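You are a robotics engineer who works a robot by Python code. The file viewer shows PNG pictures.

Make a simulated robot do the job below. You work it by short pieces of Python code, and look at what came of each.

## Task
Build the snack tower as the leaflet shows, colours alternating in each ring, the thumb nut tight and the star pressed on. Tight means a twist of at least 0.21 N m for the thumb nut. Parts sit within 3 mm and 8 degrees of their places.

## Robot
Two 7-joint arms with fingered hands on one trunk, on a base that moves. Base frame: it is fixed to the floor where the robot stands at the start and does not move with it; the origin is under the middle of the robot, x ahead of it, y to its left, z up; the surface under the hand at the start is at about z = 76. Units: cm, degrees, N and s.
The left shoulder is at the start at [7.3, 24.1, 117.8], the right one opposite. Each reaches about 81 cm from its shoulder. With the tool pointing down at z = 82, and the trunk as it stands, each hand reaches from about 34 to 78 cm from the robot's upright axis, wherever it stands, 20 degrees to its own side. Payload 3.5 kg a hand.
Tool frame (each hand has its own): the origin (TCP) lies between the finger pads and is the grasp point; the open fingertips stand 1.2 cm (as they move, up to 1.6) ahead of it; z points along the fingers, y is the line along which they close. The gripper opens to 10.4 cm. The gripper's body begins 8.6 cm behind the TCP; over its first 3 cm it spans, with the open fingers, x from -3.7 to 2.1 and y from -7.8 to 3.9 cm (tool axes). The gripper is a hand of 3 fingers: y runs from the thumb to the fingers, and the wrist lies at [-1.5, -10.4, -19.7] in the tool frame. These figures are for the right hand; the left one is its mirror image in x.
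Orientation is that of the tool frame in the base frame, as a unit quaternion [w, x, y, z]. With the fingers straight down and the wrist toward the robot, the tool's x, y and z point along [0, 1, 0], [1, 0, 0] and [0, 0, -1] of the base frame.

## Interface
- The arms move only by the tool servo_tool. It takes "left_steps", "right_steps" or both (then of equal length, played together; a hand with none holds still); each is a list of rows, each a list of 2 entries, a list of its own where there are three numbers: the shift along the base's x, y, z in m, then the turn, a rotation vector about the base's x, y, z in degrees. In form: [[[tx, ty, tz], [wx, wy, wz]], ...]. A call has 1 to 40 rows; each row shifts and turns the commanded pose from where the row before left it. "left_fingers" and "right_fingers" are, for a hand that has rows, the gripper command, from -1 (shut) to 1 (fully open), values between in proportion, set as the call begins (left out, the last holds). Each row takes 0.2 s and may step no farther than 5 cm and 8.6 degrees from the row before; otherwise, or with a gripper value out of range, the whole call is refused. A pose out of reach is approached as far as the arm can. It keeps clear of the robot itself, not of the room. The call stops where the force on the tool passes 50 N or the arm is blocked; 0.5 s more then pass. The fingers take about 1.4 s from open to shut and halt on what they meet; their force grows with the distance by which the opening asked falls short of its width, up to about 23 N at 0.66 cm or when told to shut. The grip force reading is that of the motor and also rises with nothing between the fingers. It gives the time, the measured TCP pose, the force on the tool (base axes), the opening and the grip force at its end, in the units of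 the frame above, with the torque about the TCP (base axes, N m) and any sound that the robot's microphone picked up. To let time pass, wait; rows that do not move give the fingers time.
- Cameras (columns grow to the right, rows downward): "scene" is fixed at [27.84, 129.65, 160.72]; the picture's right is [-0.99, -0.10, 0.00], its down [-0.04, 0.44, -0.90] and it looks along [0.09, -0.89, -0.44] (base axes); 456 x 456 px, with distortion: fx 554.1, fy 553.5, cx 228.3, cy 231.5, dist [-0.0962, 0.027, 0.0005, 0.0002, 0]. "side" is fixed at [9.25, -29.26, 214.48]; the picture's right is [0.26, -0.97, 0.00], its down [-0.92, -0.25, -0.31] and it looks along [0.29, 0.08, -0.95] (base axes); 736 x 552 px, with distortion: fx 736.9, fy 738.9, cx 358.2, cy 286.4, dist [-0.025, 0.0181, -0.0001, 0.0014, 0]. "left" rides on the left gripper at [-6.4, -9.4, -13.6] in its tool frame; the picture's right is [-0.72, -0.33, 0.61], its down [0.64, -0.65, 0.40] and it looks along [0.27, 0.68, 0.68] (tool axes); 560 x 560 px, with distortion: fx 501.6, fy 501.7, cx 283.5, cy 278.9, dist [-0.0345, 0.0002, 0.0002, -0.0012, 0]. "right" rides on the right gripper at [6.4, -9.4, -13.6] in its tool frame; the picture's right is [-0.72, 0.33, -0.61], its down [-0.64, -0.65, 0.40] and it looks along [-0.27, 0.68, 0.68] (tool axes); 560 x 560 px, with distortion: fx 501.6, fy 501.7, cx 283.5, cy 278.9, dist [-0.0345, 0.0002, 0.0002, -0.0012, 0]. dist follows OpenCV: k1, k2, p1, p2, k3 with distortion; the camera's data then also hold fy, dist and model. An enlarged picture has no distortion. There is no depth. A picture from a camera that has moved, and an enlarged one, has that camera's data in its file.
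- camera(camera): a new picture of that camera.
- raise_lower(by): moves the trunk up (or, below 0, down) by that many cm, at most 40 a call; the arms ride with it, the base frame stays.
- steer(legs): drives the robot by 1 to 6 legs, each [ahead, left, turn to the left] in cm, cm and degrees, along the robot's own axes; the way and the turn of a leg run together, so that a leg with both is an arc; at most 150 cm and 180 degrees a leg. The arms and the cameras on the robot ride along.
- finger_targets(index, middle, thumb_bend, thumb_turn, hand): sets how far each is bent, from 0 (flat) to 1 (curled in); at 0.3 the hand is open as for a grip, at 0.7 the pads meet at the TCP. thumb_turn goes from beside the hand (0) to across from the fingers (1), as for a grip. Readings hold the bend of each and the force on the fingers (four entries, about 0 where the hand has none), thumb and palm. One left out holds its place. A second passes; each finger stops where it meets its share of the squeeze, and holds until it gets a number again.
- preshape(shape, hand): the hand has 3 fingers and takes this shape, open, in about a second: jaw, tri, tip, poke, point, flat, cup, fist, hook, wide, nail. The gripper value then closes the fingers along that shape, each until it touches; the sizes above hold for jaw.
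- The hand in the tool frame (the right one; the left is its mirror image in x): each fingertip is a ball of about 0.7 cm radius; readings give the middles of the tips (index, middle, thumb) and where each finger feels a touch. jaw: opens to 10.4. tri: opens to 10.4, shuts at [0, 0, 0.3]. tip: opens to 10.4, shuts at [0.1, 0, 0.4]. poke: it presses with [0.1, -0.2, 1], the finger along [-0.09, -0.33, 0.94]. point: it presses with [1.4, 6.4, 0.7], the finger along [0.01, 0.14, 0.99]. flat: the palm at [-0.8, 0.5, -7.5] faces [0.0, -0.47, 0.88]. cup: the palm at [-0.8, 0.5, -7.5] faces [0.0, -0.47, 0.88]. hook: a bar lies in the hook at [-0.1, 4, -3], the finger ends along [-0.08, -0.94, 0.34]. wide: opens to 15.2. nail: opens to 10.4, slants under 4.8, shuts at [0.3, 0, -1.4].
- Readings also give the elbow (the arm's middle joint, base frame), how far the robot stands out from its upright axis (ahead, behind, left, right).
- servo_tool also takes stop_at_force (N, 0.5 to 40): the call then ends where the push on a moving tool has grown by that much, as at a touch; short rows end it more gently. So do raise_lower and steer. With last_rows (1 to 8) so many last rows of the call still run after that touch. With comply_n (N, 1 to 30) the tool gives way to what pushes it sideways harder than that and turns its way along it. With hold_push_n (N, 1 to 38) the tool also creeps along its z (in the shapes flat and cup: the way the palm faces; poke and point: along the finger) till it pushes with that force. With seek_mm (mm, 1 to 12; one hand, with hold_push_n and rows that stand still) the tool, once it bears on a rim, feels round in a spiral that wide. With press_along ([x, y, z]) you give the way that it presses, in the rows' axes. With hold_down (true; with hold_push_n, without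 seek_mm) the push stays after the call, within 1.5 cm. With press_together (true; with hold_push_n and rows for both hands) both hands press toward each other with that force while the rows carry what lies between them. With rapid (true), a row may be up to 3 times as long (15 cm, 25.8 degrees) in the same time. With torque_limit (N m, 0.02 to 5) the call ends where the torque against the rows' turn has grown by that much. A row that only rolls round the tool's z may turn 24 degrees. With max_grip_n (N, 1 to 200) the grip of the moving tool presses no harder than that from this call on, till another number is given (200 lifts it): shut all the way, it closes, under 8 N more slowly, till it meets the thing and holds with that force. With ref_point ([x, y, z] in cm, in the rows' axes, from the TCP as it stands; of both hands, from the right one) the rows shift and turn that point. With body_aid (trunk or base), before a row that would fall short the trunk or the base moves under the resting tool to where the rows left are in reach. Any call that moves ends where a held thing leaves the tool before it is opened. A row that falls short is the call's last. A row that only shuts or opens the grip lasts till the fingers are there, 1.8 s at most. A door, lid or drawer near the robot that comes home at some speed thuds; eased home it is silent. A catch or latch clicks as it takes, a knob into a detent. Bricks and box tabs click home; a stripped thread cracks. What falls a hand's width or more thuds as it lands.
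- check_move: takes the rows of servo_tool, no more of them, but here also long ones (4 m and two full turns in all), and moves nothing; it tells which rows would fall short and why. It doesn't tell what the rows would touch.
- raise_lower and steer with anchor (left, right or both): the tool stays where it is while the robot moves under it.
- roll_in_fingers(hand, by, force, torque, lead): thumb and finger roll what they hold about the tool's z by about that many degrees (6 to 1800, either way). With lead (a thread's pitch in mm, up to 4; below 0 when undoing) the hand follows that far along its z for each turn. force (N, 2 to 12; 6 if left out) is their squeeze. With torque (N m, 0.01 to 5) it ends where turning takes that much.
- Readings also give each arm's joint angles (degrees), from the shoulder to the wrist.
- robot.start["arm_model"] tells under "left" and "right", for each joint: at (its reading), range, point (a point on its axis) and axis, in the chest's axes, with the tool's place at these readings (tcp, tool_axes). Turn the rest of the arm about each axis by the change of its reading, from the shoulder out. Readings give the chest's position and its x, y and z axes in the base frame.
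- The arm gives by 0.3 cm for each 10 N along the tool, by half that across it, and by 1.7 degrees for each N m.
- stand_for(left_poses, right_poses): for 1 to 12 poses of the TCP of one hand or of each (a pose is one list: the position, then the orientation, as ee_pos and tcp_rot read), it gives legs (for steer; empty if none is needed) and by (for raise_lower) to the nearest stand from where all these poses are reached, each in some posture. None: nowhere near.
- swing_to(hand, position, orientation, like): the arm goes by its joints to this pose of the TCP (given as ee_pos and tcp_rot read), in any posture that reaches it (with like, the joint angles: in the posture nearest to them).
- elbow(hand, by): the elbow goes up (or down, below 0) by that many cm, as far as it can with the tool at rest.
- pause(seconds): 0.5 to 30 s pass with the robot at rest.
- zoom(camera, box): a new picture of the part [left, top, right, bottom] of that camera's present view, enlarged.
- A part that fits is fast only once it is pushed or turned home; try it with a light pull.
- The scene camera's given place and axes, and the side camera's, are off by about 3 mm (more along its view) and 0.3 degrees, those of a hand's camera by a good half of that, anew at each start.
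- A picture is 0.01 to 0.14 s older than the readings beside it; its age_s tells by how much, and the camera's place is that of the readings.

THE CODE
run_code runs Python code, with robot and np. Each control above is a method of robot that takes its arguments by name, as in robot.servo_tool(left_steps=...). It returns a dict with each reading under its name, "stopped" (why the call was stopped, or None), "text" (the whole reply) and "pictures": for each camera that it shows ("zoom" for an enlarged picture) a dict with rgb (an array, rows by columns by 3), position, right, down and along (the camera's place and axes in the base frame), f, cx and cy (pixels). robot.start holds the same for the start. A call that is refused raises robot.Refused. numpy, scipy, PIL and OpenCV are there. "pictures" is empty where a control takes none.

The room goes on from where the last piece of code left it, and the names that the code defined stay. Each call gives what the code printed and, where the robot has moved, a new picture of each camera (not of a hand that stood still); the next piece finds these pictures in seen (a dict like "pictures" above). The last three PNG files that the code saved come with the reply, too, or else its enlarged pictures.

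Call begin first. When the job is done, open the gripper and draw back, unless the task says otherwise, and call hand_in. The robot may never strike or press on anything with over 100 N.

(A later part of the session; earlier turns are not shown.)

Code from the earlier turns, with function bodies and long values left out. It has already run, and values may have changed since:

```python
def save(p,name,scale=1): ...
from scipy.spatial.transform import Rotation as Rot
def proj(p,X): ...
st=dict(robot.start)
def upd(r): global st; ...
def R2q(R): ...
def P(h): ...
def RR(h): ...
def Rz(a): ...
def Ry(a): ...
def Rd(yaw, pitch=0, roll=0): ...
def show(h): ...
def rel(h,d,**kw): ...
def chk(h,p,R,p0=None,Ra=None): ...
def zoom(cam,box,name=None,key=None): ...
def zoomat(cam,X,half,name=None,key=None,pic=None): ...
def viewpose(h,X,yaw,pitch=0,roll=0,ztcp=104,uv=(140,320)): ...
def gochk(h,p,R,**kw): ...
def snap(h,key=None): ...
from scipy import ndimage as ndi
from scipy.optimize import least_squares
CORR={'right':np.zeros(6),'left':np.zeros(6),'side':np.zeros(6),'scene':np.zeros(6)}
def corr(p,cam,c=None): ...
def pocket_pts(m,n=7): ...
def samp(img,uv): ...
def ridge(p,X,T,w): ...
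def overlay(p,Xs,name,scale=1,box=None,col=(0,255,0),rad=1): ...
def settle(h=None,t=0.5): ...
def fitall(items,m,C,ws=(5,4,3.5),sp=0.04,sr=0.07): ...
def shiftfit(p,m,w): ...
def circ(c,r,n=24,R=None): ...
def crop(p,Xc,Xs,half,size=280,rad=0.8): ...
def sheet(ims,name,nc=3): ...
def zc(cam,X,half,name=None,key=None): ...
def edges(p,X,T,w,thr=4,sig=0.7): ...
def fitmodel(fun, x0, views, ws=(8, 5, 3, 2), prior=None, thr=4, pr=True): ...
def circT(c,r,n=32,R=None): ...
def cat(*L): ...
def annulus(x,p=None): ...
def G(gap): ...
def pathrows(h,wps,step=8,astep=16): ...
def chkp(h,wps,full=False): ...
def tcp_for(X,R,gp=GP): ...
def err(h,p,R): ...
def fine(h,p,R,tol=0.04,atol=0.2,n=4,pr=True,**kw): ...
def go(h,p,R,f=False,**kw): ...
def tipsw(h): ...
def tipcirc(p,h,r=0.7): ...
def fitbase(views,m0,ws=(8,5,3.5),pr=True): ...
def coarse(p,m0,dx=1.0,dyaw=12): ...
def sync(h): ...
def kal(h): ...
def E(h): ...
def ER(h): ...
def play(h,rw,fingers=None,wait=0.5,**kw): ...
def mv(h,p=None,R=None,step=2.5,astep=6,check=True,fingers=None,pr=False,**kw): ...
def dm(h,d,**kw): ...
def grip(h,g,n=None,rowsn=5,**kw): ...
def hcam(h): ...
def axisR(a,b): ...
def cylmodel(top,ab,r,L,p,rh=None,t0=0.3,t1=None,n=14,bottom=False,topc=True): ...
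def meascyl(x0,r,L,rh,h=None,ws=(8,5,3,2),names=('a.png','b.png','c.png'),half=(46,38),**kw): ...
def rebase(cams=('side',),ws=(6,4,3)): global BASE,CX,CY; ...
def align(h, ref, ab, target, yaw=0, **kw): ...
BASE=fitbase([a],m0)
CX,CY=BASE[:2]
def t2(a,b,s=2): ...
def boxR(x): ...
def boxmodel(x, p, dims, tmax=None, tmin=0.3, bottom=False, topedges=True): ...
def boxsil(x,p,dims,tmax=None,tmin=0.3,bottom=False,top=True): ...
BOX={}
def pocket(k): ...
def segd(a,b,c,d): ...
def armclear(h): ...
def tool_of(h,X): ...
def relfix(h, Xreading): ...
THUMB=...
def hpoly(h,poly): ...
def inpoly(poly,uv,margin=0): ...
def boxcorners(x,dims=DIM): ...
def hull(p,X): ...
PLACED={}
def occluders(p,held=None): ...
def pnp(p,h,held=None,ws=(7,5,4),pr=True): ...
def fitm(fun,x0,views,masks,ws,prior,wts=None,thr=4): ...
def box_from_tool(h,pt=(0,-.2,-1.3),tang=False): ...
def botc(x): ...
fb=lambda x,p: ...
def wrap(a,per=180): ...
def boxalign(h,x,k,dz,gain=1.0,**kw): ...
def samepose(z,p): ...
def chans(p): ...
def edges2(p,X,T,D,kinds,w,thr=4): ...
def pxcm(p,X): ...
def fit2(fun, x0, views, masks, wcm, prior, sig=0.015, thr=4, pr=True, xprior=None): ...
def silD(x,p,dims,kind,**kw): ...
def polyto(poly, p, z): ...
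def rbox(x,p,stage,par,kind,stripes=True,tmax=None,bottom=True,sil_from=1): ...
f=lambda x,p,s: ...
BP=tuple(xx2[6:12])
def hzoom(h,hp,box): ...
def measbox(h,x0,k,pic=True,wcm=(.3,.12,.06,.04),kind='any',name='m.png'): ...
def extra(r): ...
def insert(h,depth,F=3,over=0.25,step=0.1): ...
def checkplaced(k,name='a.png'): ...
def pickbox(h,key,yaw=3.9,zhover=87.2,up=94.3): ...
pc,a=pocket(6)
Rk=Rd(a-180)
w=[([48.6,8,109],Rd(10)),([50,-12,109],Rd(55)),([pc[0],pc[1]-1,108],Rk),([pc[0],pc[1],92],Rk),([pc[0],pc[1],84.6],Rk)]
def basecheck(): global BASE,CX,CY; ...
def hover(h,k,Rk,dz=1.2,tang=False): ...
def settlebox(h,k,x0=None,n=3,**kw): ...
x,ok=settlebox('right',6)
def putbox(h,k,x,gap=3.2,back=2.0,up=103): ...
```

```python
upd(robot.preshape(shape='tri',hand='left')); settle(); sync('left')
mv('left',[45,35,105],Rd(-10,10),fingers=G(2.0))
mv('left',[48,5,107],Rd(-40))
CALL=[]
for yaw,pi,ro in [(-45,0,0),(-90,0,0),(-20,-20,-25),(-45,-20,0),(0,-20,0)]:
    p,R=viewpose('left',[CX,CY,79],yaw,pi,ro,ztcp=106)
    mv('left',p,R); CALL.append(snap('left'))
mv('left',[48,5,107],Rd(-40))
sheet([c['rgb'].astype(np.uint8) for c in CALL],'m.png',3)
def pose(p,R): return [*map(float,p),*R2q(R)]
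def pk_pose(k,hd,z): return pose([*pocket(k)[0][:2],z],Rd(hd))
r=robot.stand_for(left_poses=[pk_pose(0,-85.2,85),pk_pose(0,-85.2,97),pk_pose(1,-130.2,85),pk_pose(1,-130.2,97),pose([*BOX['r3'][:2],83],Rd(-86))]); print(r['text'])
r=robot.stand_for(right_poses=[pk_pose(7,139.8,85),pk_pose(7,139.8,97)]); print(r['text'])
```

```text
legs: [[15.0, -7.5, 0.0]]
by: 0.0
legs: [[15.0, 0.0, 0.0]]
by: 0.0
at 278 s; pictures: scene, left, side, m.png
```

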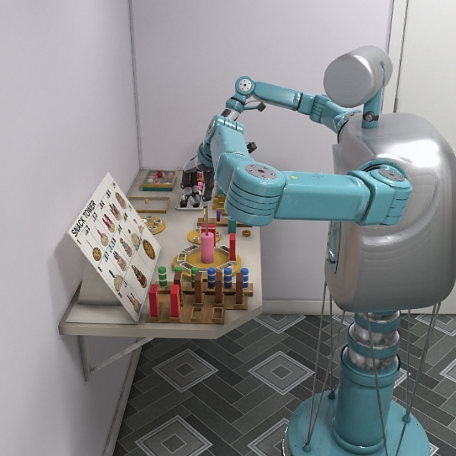

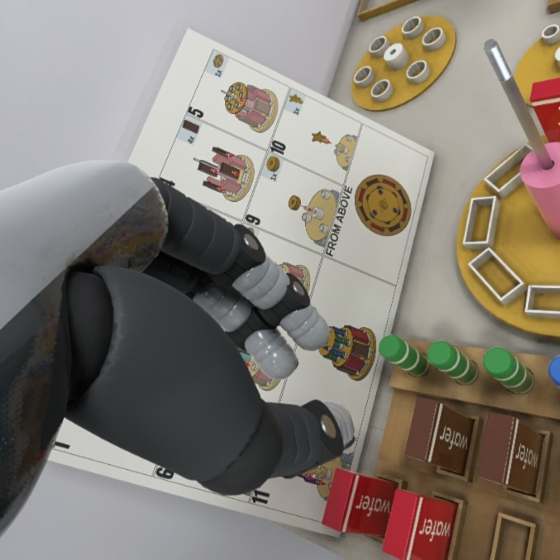

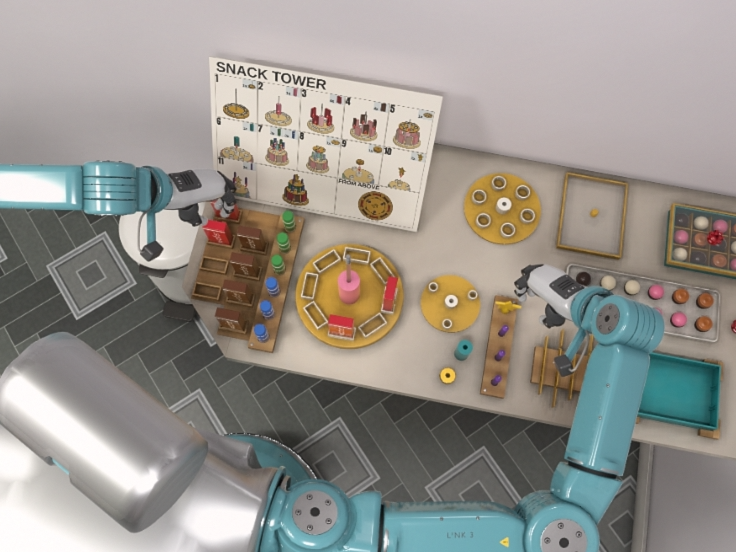

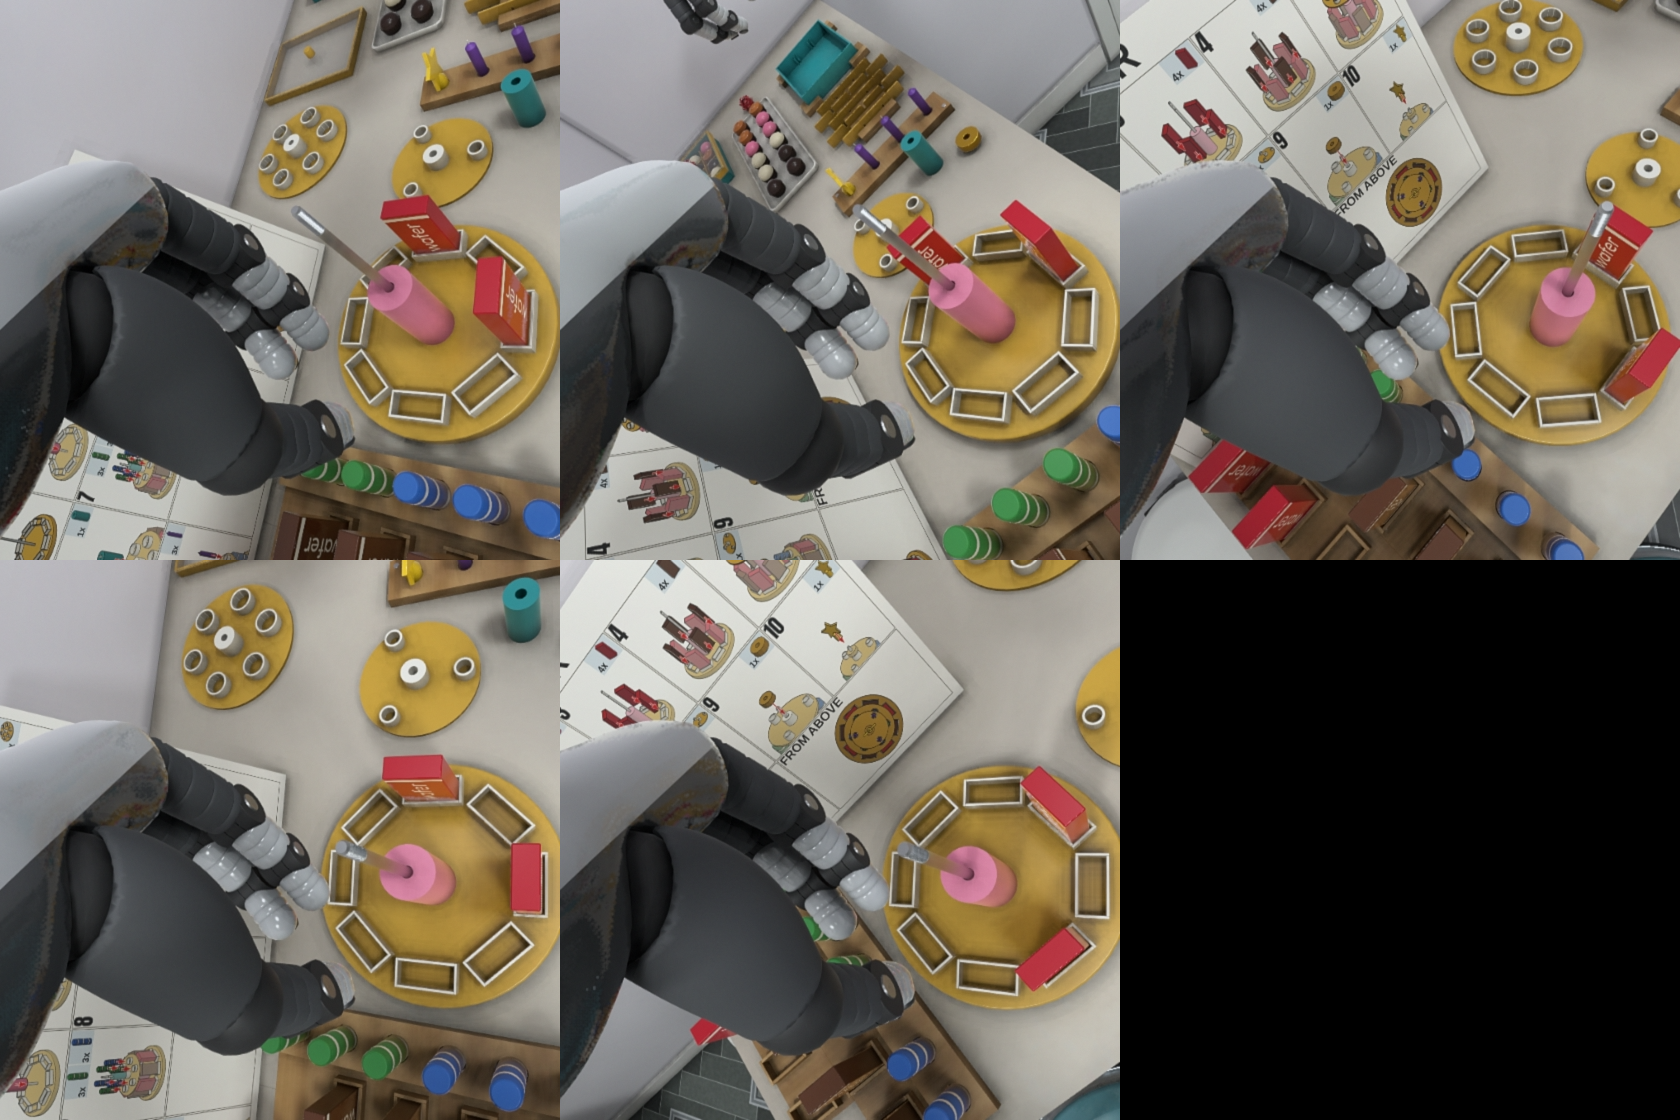

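```python
def ridge(p,X,T,w):
    img=p['rgb'].astype(float); g=ndi.gaussian_filter(img[...,2]*0.7+img[...,1]*0.3,0.6)
    uv=proj(p,X); t=proj(p,X+0.05*T)-uv; t/=np.linalg.norm(t,axis=1)[:,None]; n=np.stack([-t[:,1],t[:,0]],1)
    s=np.arange(-w,w+.01,0.1); pr=samp(g,uv[:,None,:]+s[None,:,None]*n[:,None,:]); out=[]
    for i in range(len(X)):
        k=pr[i].argmax(); mx=pr[i,k]; lo=max(pr[i,:k+1].min(),pr[i,k:].min())
        if k<3 or k>len(s)-4 or mx-lo<9 or mx<105: out.append(np.nan); continue
        th=mx-0.5*min(mx-lo,40); a=k;b=k
        while a>0 and pr[i,a]>th:a-=1
        while b<len(s)-1 and pr[i,b]>th:b+=1
        out.append((s[a]+s[b])/2)
    out=np.array(out); return uv+out[:,None]*n,n,~np.isnan(out)
X,T=pocket_pts(BASE); keeps=[]
for p in CALL:
    u0=proj(p,X); keep=(u0>8).all(1)&(u0<552).all(1)
    for H in occluders(p): keep&=~inpoly(H,u0,6)
    keeps.append(keep)
xx=np.zeros(6+6*len(CALL))
for w in (7,5,4,3.5):
    obs=[ridge(corr(p,'left',xx[:6]+xx[6+6*i:12+6*i]),X,T,w) for i,p in enumerate(CALL)]
    def res(x):
        o=[]
        for i,(p,(uv,n,ok)) in enumerate(zip(CALL,obs)):
            e=(((proj(corr(p,'left',x[:6]+x[6+6*i:12+6*i]),X)-uv)*n).sum(1))[ok&keeps[i]]/0.3
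            o.append(np.sign(e)*np.sqrt(2*(np.sqrt(1+e*e)-1)))
        return np.r_[np.concatenate(o),x[:6]/[.12,.12,.25,.15,.15,.15],(x[6:].reshape(-1,6)/[.06,.06,.06,.08,.08,.08]).ravel()]
    s=least_squares(res,xx); xx=s.x
print(xx.reshape(-1,6).round(2),np.median(abs(s.fun))*.3); CORR['left']=xx[:6]
AM=robot.start['arm_model']
def fk(h,q,chest=None):
    a=AM[h]; cp=np.array(st['chest position'] if chest is None else chest[0],float); cR=np.array(st['chest axes'] if chest is None else chest[1],float).T
    R=np.eye(3); t=np.zeros(3); pts=[]
    for i in range(7):
        ax=np.array(a['axis'][i]); pt=np.array(a['point'][i]); pts.append(cp+cR@(R@pt+t))
        Ri=Rot.from_rotvec(ax/np.linalg.norm(ax)*np.radians(q[i]-a['at'][i])).as_matrix()
        t=R@(pt-Ri@pt)+t; R=R@Ri
    return cp+cR@(R@np.array(a['tcp'])+t),cR@R@np.array(a['tool_axes']).T,np.array(pts)
p,R,pts=fk('left',st['left_joint angles']); print(p,P('left'),np.abs(R-RR('left')).max(),pts[3],st['left_elbow'],pts[5])
def ik(h,p,R,q0,chest=None):
    rg=np.array(AM[h]['range']); q0=np.clip(q0,rg[:,0]+.1,rg[:,1]-.1)
    def res(q):
        pp,RR_,_=fk(h,q,chest); return np.r_[pp-p,Rot.from_matrix(RR_@R.T).as_rotvec()*20,(q-q0)*0.002]
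    s=least_squares(res,q0,bounds=(rg[:,0],rg[:,1])); return s.x,np.linalg.norm(s.fun[:6])
def chest_at(dx,dy,dz=0): return (np.array(st['chest position'])+[dx,dy,dz],st['chest axes'])
for sh in [(6,-4),(8,-6),(10,-8),(12,-8)]:
    for k,hd in((0,-85.2),(1,-130.2)):
        for z in (85,97):
            q,e=ik('left',np.array([*pocket(k)[0][:2],z]),Rd(hd),st['left_joint angles'],chest_at(*sh)); print(sh,k,z,q.round(0),round(e,2))
    for z in (85,97):
        q,e=ik('right',np.array([*pocket(7)[0][:2],z]),Rd(139.8),[66.6,48.6,-60,82,103.4,-78.1,-70.3],chest_at(*sh)); print(sh,7,z,q.round(0),round(e,2))
```

```text
[[ 0.07 -0.03  0.21  0.22  0.11 -0.01]
 [ 0.03  0.03 -0.07  0.11 -0.06  0.01]
 [ 0.03 -0.07  0.09 -0.04  0.03 -0.02]
 [ 0.    0.01  0.01 -0.    0.01  0.02]
 [-0.05 -0.04 -0.05 -0.04  0.06  0.04]
 [ 0.    0.06  0.03  0.04 -0.01 -0.05]] 0.04918695677690945
[ 48.11   5.   106.93] [ 48.06   5.07 106.95] 0.0011343324255741571 [ 32.78  39.39 123.6 ] [32.94, 39.33, 123.29] [ 40.98  12.8  126.64]
(6, -4) 0 85 [ 80.   0. -86.  61.  90. -52. -32.] 0.0
(6, -4) 0 97 [ 92.   2. -81.  68.  94. -61. -24.] 0.0
(6, -4) 1 85 [ 78.  -5. -76.  43. 102. -83. -88.] 0.01
(6, -4) 1 97 [ 89.  -2. -71.  53. 106. -90. -76.] 0.0
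(6, -4) 7 85 [  74.   27.  -68.   62.  101.  -99. -106.] 0.0
(6, -4) 7 97 [  84.   29.  -64.   69.  108. -109.  -95.] 0.0
(8, -6) 0 85 [ 81.   7. -89.  72.  89. -49. -25.] 0.0
(8, -6) 0 97 [ 92.   8. -82.  78.  93. -60. -18.] 0.0
(8, -6) 1 85 [ 77.   3. -78.  58. 103. -80. -81.] 0.0
(8, -6) 1 97 [ 87.   5. -72.  66. 107. -88. -70.] 0.0
(8, -6) 7 85 [  72.   28.  -68.   70.  102.  -97. -101.] 0.0
(8, -6) 7 97 [  82.   30.  -63.   76.  110. -106.  -89.] 0.0
(10, -8) 0 85 [ 82.  12. -92.  81.  87. -47. -20.] 0.0
(10, -8) 0 97 [ 93.  14. -84.  87.  92. -58. -14.] 0.0
(10, -8) 1 85 [ 76.  10. -79.  70. 103. -78. -77.] 0.0
(10, -8) 1 97 [ 86.  11. -73.  76. 108. -87. -66.] 0.0
(10, -8) 7 85 [ 71.  29. -69.  77. 102. -95. -95.] 0.0
(10, -8) 7 97 [  81.   30.  -64.   83.  110. -104.  -84.] 0.0
(12, -8) 0 85 [ 83.  14. -94.  87.  84. -45. -14.] 0.0
(12, -8) 0 97 [ 94.  15. -85.  93.  91. -57.  -9.] 0.0
(12, -8) 1 85 [ 76.  12. -81.  76. 103. -76. -73.] 0.0
(12, -8) 1 97 [ 86.  13. -73.  82. 108. -85. -62.] 0.0
(12, -8) 7 85 [ 69.  32. -69.  83. 102. -93. -92.] 0.0
(12, -8) 7 97 [  80.   33.  -63.   89.  111. -102.  -80.] 0.0
at 278 s; pictures: none, as the robot has not moved
```

```python
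mv('left',[52,11,100],Rd(3.9))
pickbox('left','r2')
pc,a=pocket(2); Rk=Rd(a-180)
mv('left',[49,-4,94.5],Rk)
basecheck()
hover('left',2,Rk)
x,ok=settlebox('left',2); print(ok)
```

```text
left wrist [ 44.  12. 107.] elbow [ 35.  37. 115.] forearm-rod 30.1 J [93.4, 30.9, -103.9, 105.6, 42.8, -72.8, 91.5]
 fit [54.07, 10.93, 84.53, 3.45] sd [0.02, 0.01, 0.04, 0.21] med mm 0.05 [44]
 off [ 0.01 -0.18 -0.07 -0.45]
gap 1.22 grip 8.4 ff [5.0, 3.2, 0.1, 0.0, 8.0, 0.0] tips [[-0.9, 1.04, 0.39], [0.93, 1.22, 0.34], [0.02, -1.67, 0.29]] F [-0.3, -0.3, -0.4]
left t 294.6 pos [54.13 10.98 94.24] yaw 3.7 z [0.006, 0.003, -1.0] F [-0.3, -0.2, -0.2] T [0.01, -0.01, 0.0] gap 1.05 grip 7.9 stopped None
 base check: n 123 of 124 med px 0.05
left wrist [ 50.   1. 107.] elbow [ 37.  26. 112.] forearm-rod 19.6 J [89.2, 8.6, -97.0, 76.2, 96.6, -44.8, -22.7]
pnp [0.01, -0.16, 0.06, -0.01, -0.01, -0.12] n 48 med px 0.08
 fit [48.52, -8.91, 88.88, -88.22, 1.46, 0.01] sd [0.12, 0.03, 0.04, 0.43, 0.13, 0.88] med mm 0.06 [56]
 foot-pocket [-0.39  0.25  1.45] radial/tang [0.28 0.37] yaw err -3.04 tilt [1.46 0.01]
pnp [0.05, -0.08, -0.09, -0.02, -0.02, -0.1] n 47 med px 0.11
 fit [49.03, -8.9, 87.73, -85.62, -0.03, 0.03] sd [0.11, 0.03, 0.04, 0.43, 0.15, 0.83] med mm 0.06 [56]
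 foot-pocket [0.11 0.05 0.29] radial/tang [ 0.04 -0.11] yaw err -0.45 tilt [-0.03  0.03]
pnp [0.0, 0.01, 0.05, 0.08, -0.0, -0.1] n 47 med px 0.10
 fit [49.08, -8.89, 87.72, -85.22, -0.1, 0.38] sd [0.11, 0.03, 0.04, 0.42, 0.16, 0.81] med mm 0.05 [57]
 foot-pocket [0.11 0.04 0.28] radial/tang [ 0.03 -0.11] yaw err -0.04 tilt [-0.1   0.38]
pnp [0.02, -0.21, -0.02, -0.02, -0.01, -0.04] n 47 med px 0.10
 fit [49.26, -9.02, 87.68, -85.05, 0.17, -0.4] sd [0.02, 0.03, 0.04, 0.13, 0.1, 0.08] med mm 0.04 [82]
 foot-pocket [ 0.4  -0.04  0.24] radial/tang [-0.08 -0.4 ] yaw err 0.13 tilt [ 0.17 -0.4 ]
False
at 304 s; pictures: scene, left, side, a.png, m.png
```

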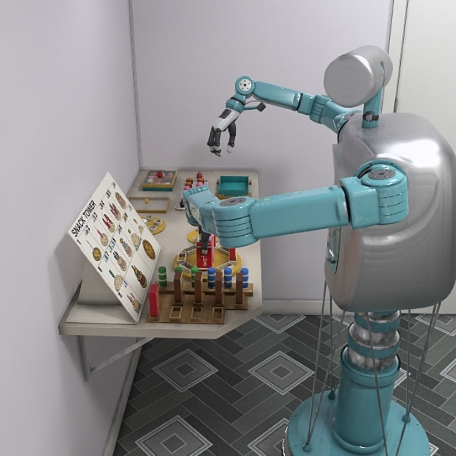

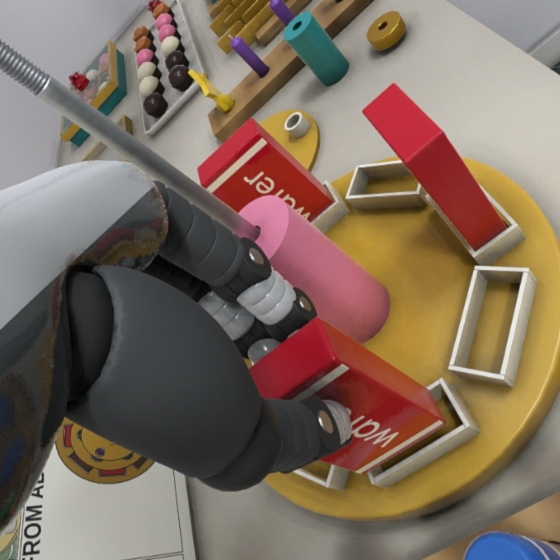

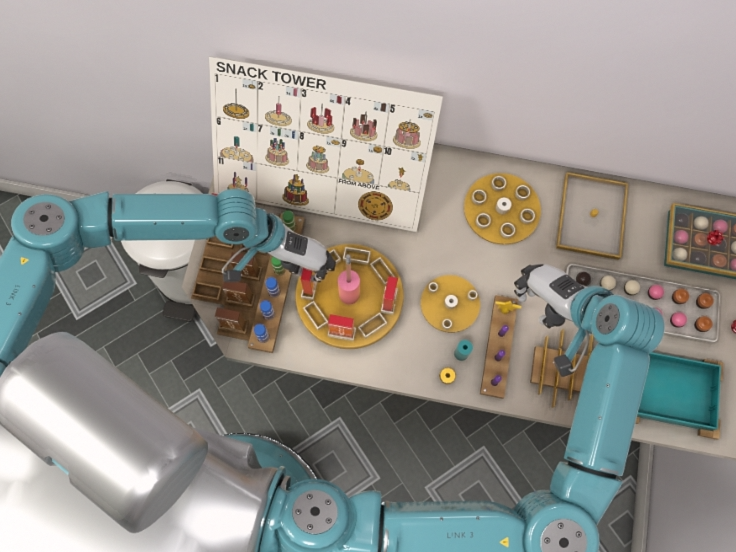

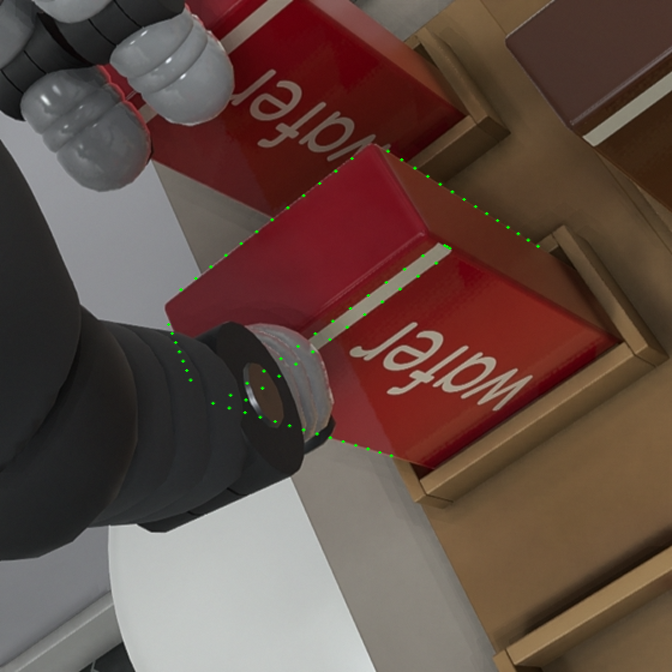

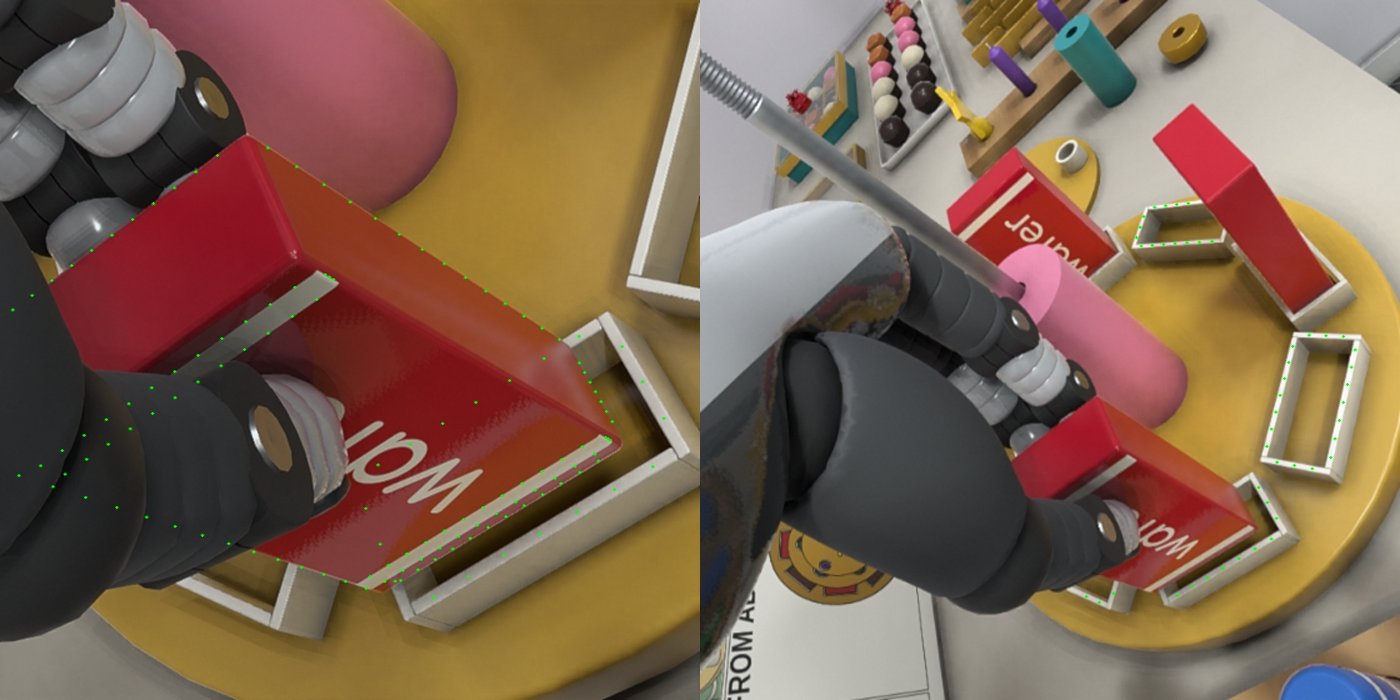

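```python
def inliers(fun,x,p,masks,tol=0.03):
    X,T,D,K=fun(x,p,9); sc=pxcm(p,X.mean(0)); uv,n,ok=edges2(p,X,T,D,K,max(2,0.07*sc)); u0=proj(p,X); vis=np.ones(len(X),bool)
    for H in masks: vis&=~inpoly(H,u0,2)
    e=np.abs(((u0-uv)*n).sum(1))/sc
    return int((ok&vis&(e<tol)).sum()),int(vis.sum())
def measbox(h,x0,k,pic=True,wcm=(.3,.2,.1,.06,.04),kind='any',name='m.png',stripes=True,minq=0.8):
    hc=hcam(h); hp,Xk=pnp(hc,h,x0); boxsil.vis={}
    hz=hzoom(h,hp,[85,270,345,530]); ms=[polyto(hpoly(h,THUMB),hp,hz)]
    f=lambda x,p,s:rbox(x,p,s,BP,kind,stripes=stripes); best=None; R=boxR(x0)
    for dt,dn in [(0,0),(.25,0),(-.25,0),(0,.2),(0,-.2),(.25,.2),(-.25,.2),(.25,-.2),(-.25,-.2)]:
        xs=np.array(x0,float); xs[:3]+=dt*R[:,1]+dn*R[:,0]
        x=fit2(f,xs,[hz],[ms],wcm,[.3,.3,.3,1.5,2,2],pr=False,xprior=x0); q=inliers(f,x,hz,ms)
        if best is None or q[0]>best[0][0]: best=(q,x)
        if q[0]>0.92*q[1]: break
    q,x=best; pc,a=pocket(k); d=botc(x)-pc
    print(' inliers',q,'foot-pocket',d,'radial/tang',(Rz(a).T@d)[:2],'yaw err %.2f'%wrap(x[3]-a),'tilt',x[4:6])
    if pic: sheet([overlay(hz,np.concatenate([f(x,hz,1)[0],pocket_pts(BASE)[0][20*k:20*k+20]]),None,1.25,rad=.9),overlay(hp,Xk,None,1.25,rad=.9)],name,2)
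    if q[0]<minq*q[1]: raise RuntimeError('poor fit')
    return x
x,ok=settlebox('left',2,x); print(ok)
```

```text
pnp [0.02, -0.2, -0.02, -0.02, -0.02, -0.04] n 47 med px 0.11
 inliers (80, 82) foot-pocket [ 0.41 -0.05  0.24] radial/tang [-0.08 -0.4 ] yaw err 0.13 tilt [ 0.19 -0.4 ]
pnp [0.08, -0.14, -0.05, -0.03, -0.03, -0.11] n 47 med px 0.15
 inliers (80, 82) foot-pocket [0.05 0.04 0.31] radial/tang [ 0.04 -0.06] yaw err 0.09 tilt [ 0.21 -0.4 ]
pnp [0.15, -0.14, -0.03, -0.04, -0.03, -0.09] n 47 med px 0.16
 inliers (81, 82) foot-pocket [-0.04  0.06  0.33] radial/tang [0.06 0.03] yaw err 0.15 tilt [0.11 0.09]
pnp [0.07, -0.04, -0.04, 0.02, -0.03, -0.03] n 48 med px 0.10
 inliers (80, 82) foot-pocket [-0.01 -0.08  0.34] radial/tang [-0.08  0.01] yaw err -0.27 tilt [-0.19 -0.07]
False
at 307 s; pictures: scene, left, side, m.png
```

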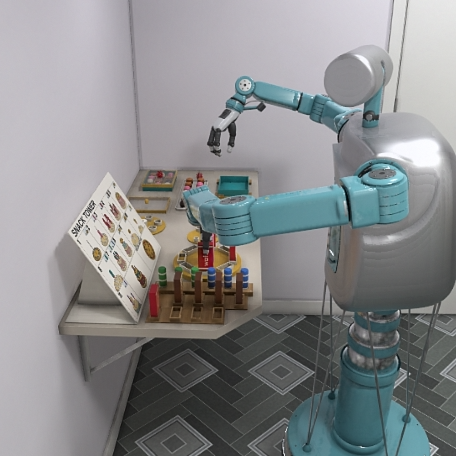

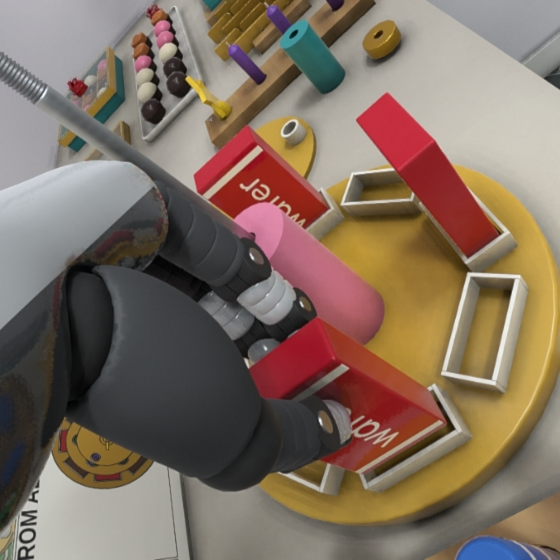

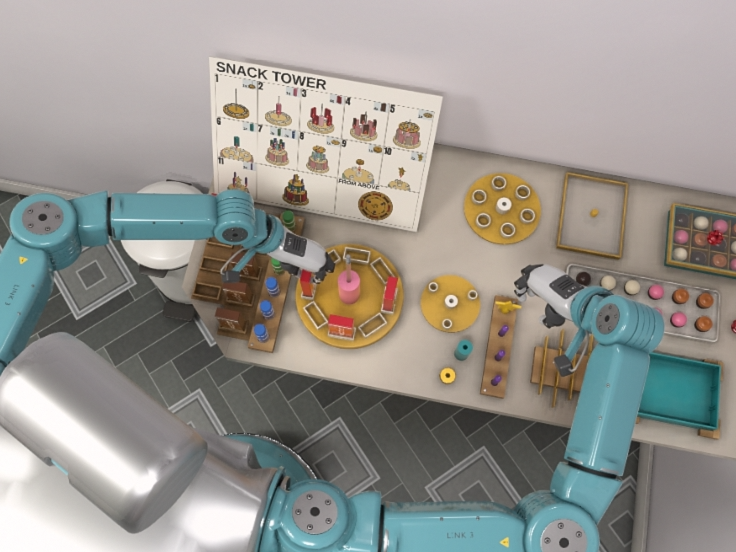

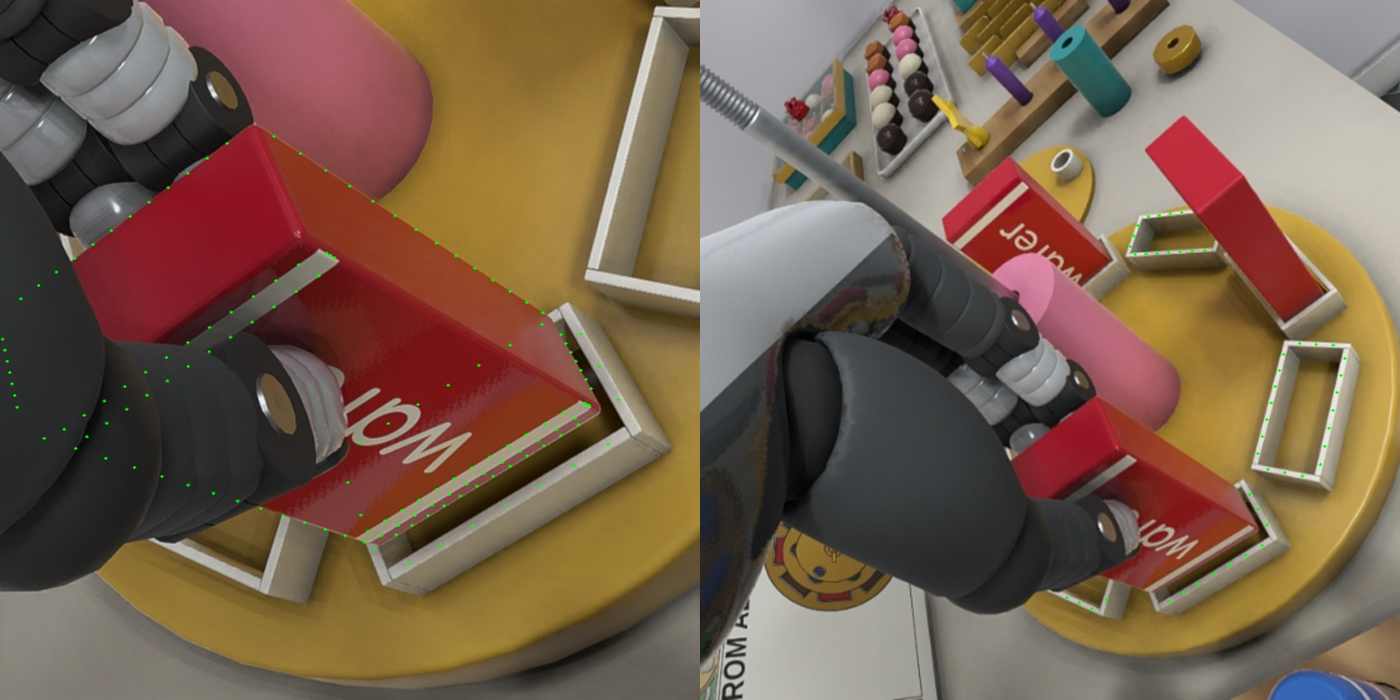

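```python
def settlebox(h,k,x0=None,n=4,**kw):
    x=measbox(h,box_from_tool(h,(0,-.15,-1.3)) if x0 is None else x0,k,**kw)
    for i in range(n):
        pc,a=pocket(k); d=botc(x)-pc
        if i==0 or d[2]>0.5 or abs(wrap(x[3]-a))>0.7 or np.abs(x[4:6]).max()>0.9: x=boxalign(h,x,k,0.3)
        else:
            s=-0.65*d*[1,1,0]; dm(h,s); x=x.copy(); x[:3]+=s
        x=measbox(h,x,k,**kw); d=botc(x)-pc; e=np.abs(Rz(a).T@d)
        if e[0]<0.085 and e[1]<0.07 and abs(wrap(x[3]-a))<0.7 and np.abs(x[4:6]).max()<0.9: return x,True
    return x,False
putbox('left',2,x,up=100)
mv('left',[48,12,102],Rd(-70))
checkplaced(2)
```

```text
STOP: stopped in row 18 (left hand): the force on the tool changed by as much as was asked; the commanded pose now lies on the row's line, as far along as the tool got F [0.8, -0.1, 0.6]
 went 1.66 of 1.55 F [0.3, 0.4, 1.0] stop
gap 3.01 grip 0.0 ff [0.1, 0.0, 0.0, 0.0, 0.0, 0.0] tips [[-0.87, 2.33, 0.5], [0.94, 2.33, 0.37], [-0.03, -2.44, 0.3]] F [-0.4, 0.4, 0.5]
 placed 2 top off [-0.08 -0.11] yaw -0.52
at 321 s; pictures: scene, left, side, a.png
```

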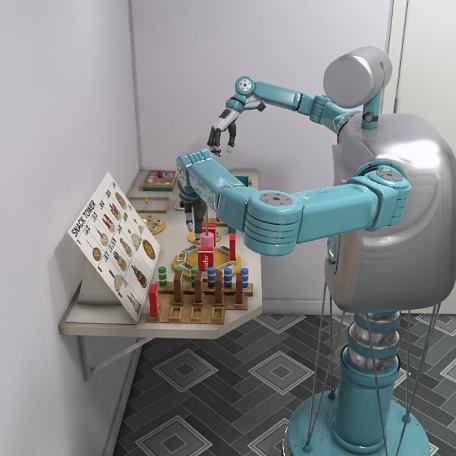

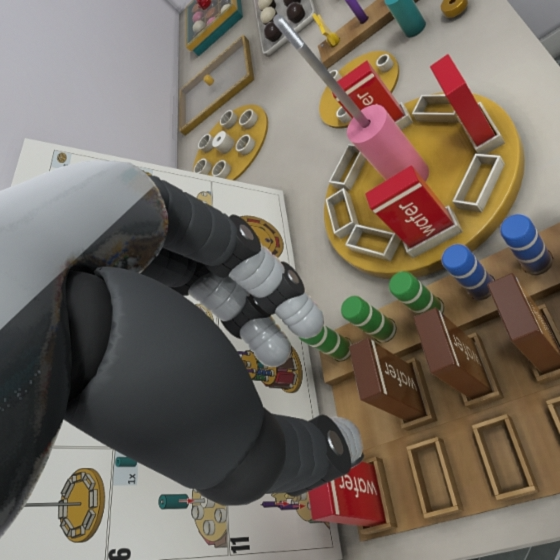

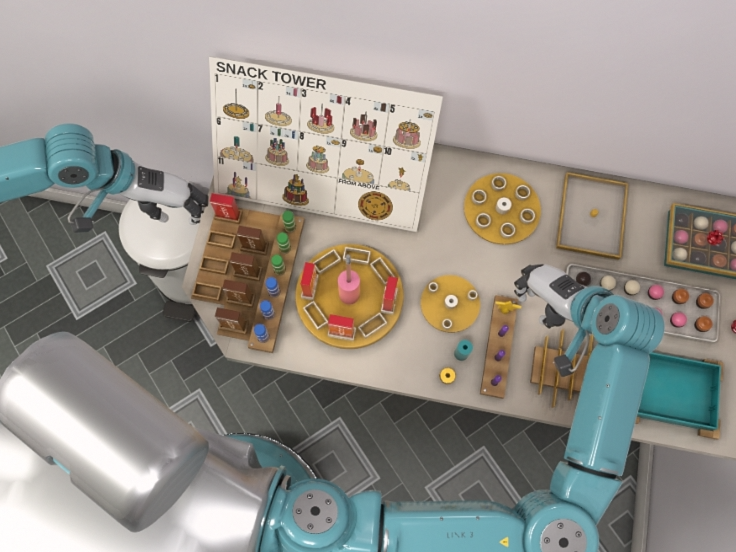

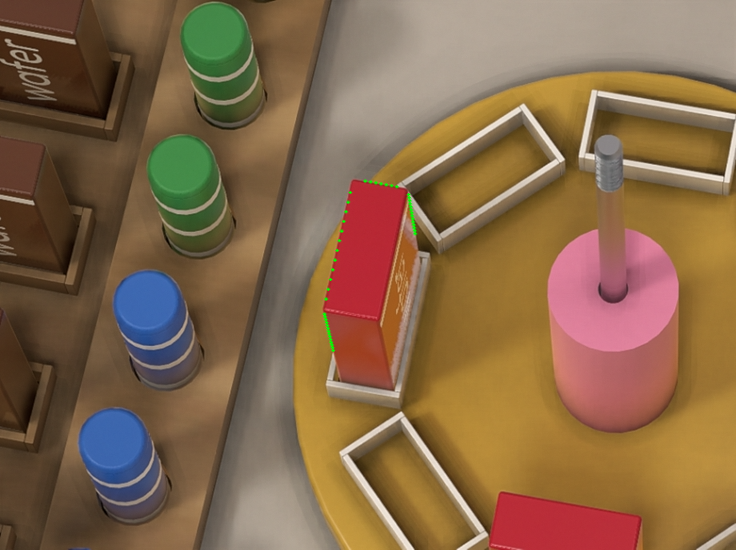

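```python
def drive(legs,**kw):
    r=upd(robot.steer(legs=legs,**kw)); extra(r); settle(None,1.0); sync('left'); sync('right')
    print('robot',st['robot x, y, heading'],'stopped',r['stopped'],'chest',st['chest position'],P('left'),P('right'))
drive([[8,-5,0]])
upd(robot.preshape(shape='tip',hand='left')); settle()
b=BOX['r3']; Rt_=Rd(3.9-90)
mv('left',[b[0]-1,b[1],96],Rt_,fingers=G(5.8))
mv('left',[b[0],b[1],87.4],Rt_,step=1.5); armclear('left')
hp=hcam('left'); hz=hzoom('left',hp,[75,290,335,550]); boxsil.vis={}
f=lambda x,p,s:rbox([*x[:4],0,0],p,s+1,BP,'any',bottom=False,tmax=6)
x0=np.array([b[0],b[1],84.6,3.9])
THUMB_W=np.array([(186,455),(215,440),(280,428),(302,400),(316,356),(346,312),(400,274),(560,255),(560,560),(250,560),(186,500)],np.float32)
x=fit2(f,x0,[hz],[[polyto(hpoly('left',THUMB_W),hp,hz)]],(.4,.25,.15,.07,.05),[.3,.3,.1,.7]); print(x-x0,st['left_fingertips'])
overlay(hz,f(x,hz,1)[0],'a.png',1.4)
```

```text
robot [8.3, -5.33, 0.1] stopped None chest [13.52, -4.92, 117.8] [ 56.19   6.91 102.18] [ 55.99 -52.86 102.84]
left wrist [ 60.  22. 107.] elbow [ 38.  39. 112.] forearm-rod 41.0 J [86.3, 45.5, -91.0, 87.1, 112.1, -55.2, -55.7]
 fit [59.58, 11.62, 84.6, 3.77] sd [0.01, 0.02, 0.03, 0.12] med mm 0.04 [67]
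[ 0.03  0.12  0.   -0.13] [[-0.01, 3.53, 0.35], [0.91, -0.43, -4.82], [-0.04, -3.65, 0.28]]
at 329 s; pictures: scene, right, left, side, a.png
```

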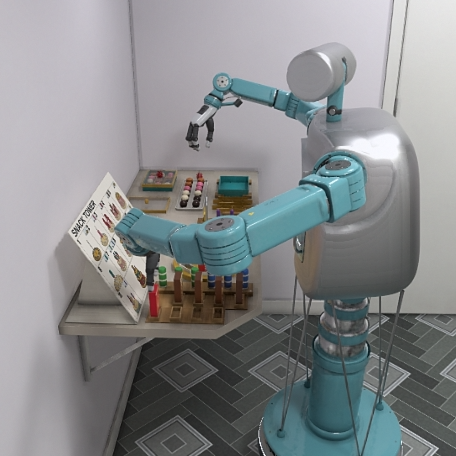

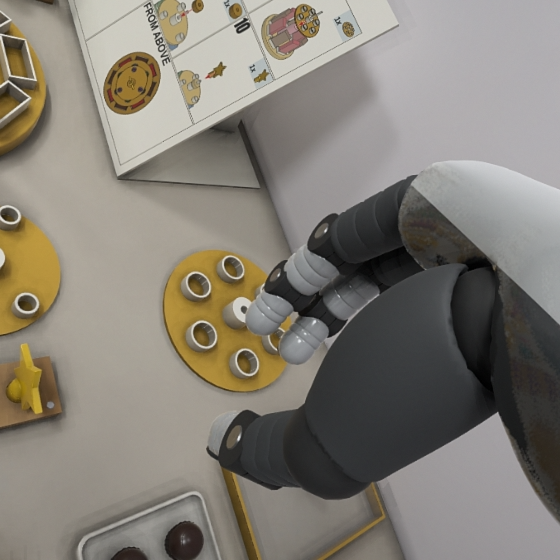

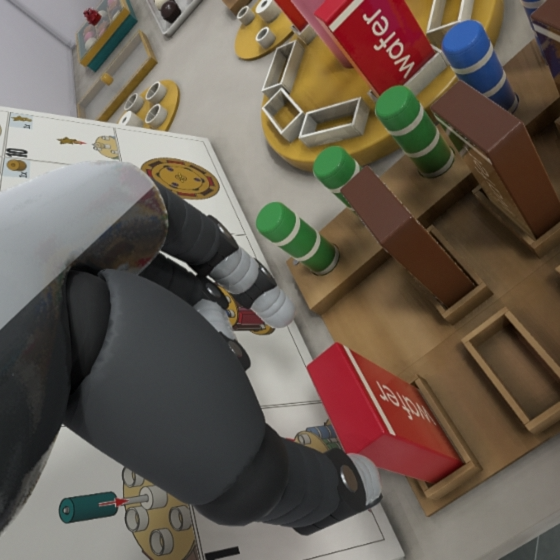

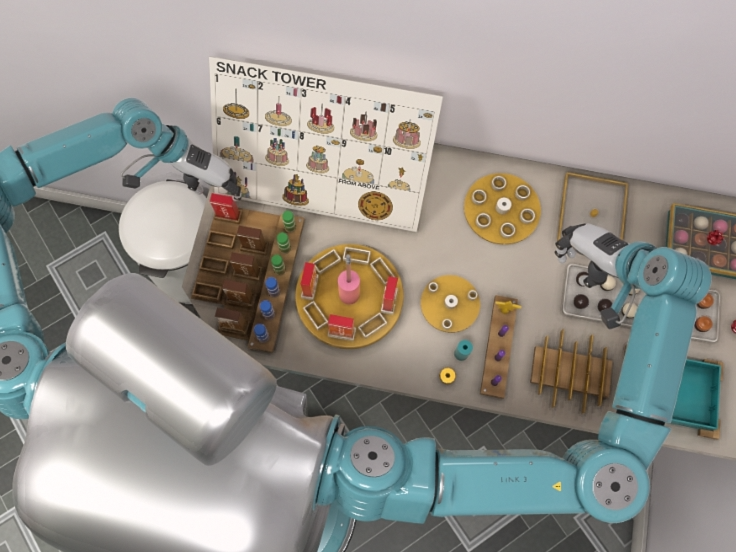

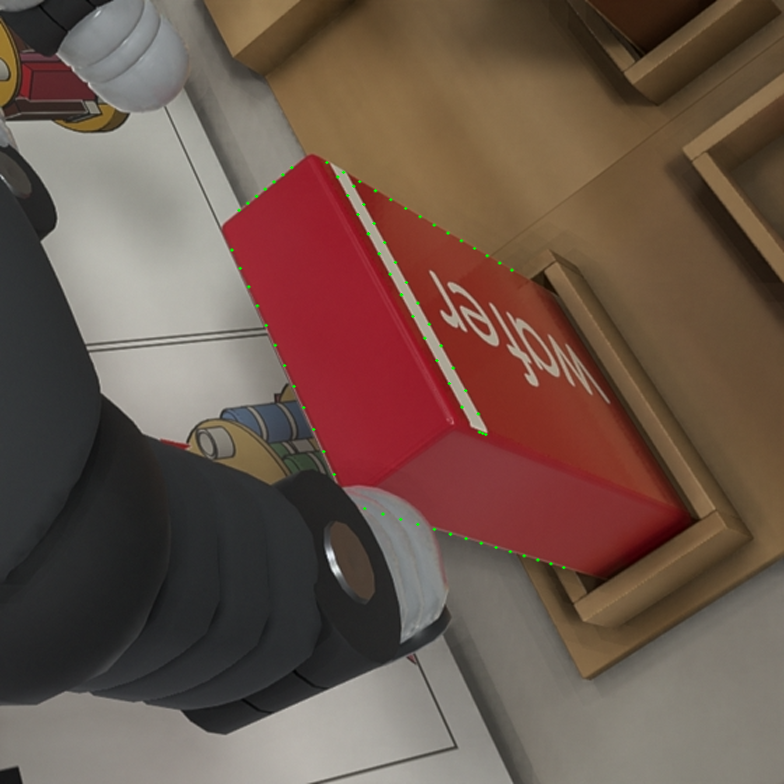

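```python
t=relfix('left',x[:3])
r=mv('left',t+[0,0,-0.85]+0.1*Rt_[:,1],Rt_,step=0.6,stop_at_force=4); assert not r['stopped']
grip('left',-1,8,7)
r=dm('left',[0,0,2],step=0.4,stop_at_force=6); assert not r['stopped']
mv('left',[E('left')[0]-0.5,E('left')[1],95.5],step=1.2,pr=True)
hp=hcam('left'); save(hp,'a.png',1.5)
pc,a=pocket(0); Rk=Rd(a-90)
print(chkp('left',[([58,-5,95.5],Rk),([pc[0],pc[1],94],Rk),([pc[0],pc[1],85],Rk)]))
```

```text
gap 4.0 grip 8.4 ff [7.4, 0.1, 0.0, 0.1, 7.2, 0.0] tips [[-0.03, 2.57, 0.37], [0.89, -0.27, -5.8], [0.0, -2.92, 0.34]] F [0.3, -0.7, -0.9]
left t 339.3 pos [59.06 11.44 95.59] yaw -86.3 z [0.0, -0.002, -1.0] F [0.3, -0.6, -0.2] T [0.01, -0.01, 0.0] gap 4.0 grip 8.4 stopped None
(True, 'every row is in reach')
at 339 s; pictures: scene, left, side, a.png
```

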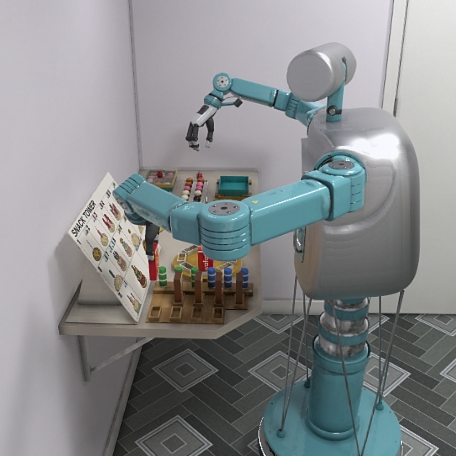

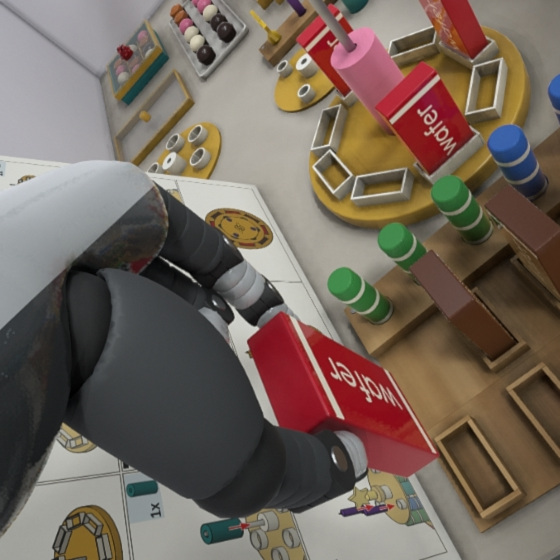

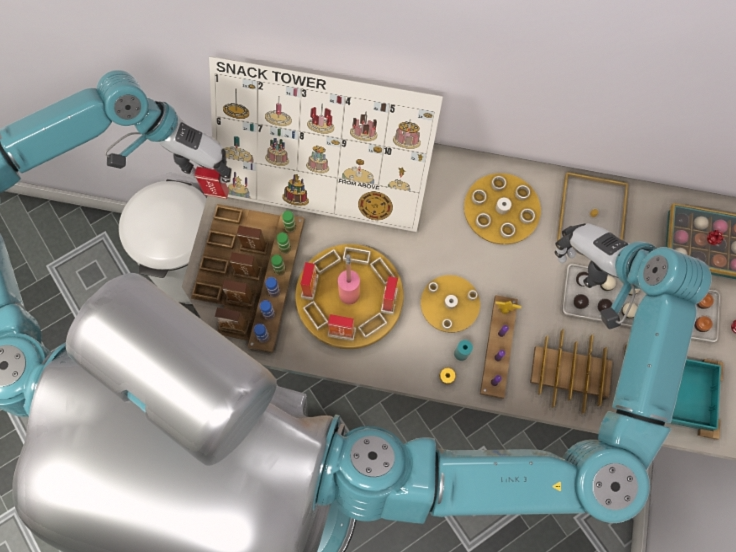

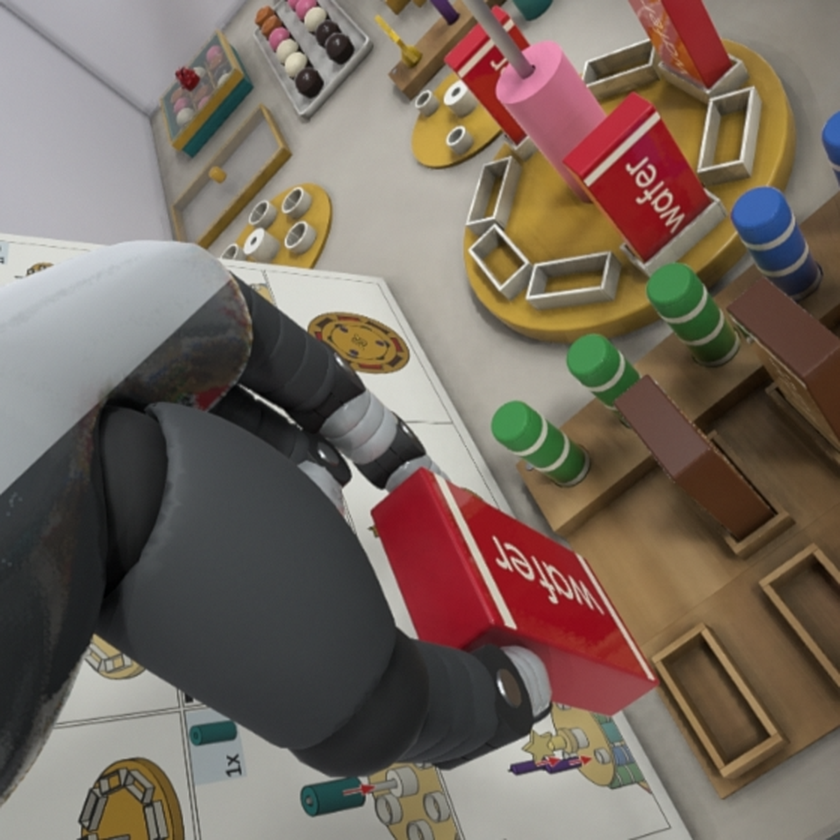

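```python
THUMB0=THUMB.copy()
THUMB=np.array([(196,440),(228,422),(290,418),(305,392),(316,356),(346,312),(400,274),(560,255),(560,560),(250,560),(196,482)],np.float32)
mv('left',[58,-5,95.5],Rk,step=1.5); basecheck()
mv('left',[pc[0],pc[1],94],Rk,step=1.5)
mv('left',pc+[0,0,1.3+7.55]+0.1*Rk[:,1],Rk,step=1.2); armclear('left')
x,ok=settlebox('left',0,box_from_tool('left',(0,-.15,-.85),tang=True)); print(ok)
```

```text
base check: n 103 of 103 med px 0.05
left wrist [ 58.  -6. 108.] elbow [ 45.  19. 113.] forearm-rod 16.3 J [90.2, 4.9, -97.4, 72.4, 98.5, -45.0, -23.3]
pnp [0.04, 0.05, -0.09, 0.01, -0.04, -0.04] n 45 med px 0.09
 inliers (90, 107) foot-pocket [0.03 0.05 1.59] radial/tang [0.03 0.04] yaw err -0.40 tilt [-1.65 -0.14]
pnp [0.01, -0.12, -0.03, -0.04, -0.04, -0.02] n 45 med px 0.15
 inliers (92, 107) foot-pocket [ 0.03 -0.07  0.36] radial/tang [ 0.02 -0.08] yaw err -0.46 tilt [-0.06 -0.  ]
pnp [0.01, -0.12, -0.03, -0.04, -0.03, -0.01] n 45 med px 0.14
 inliers (90, 107) foot-pocket [ 0.04 -0.07  0.36] radial/tang [ 0.03 -0.07] yaw err -0.43 tilt [-0.07  0.01]
True
at 349 s; pictures: scene, left, side, m.png
```

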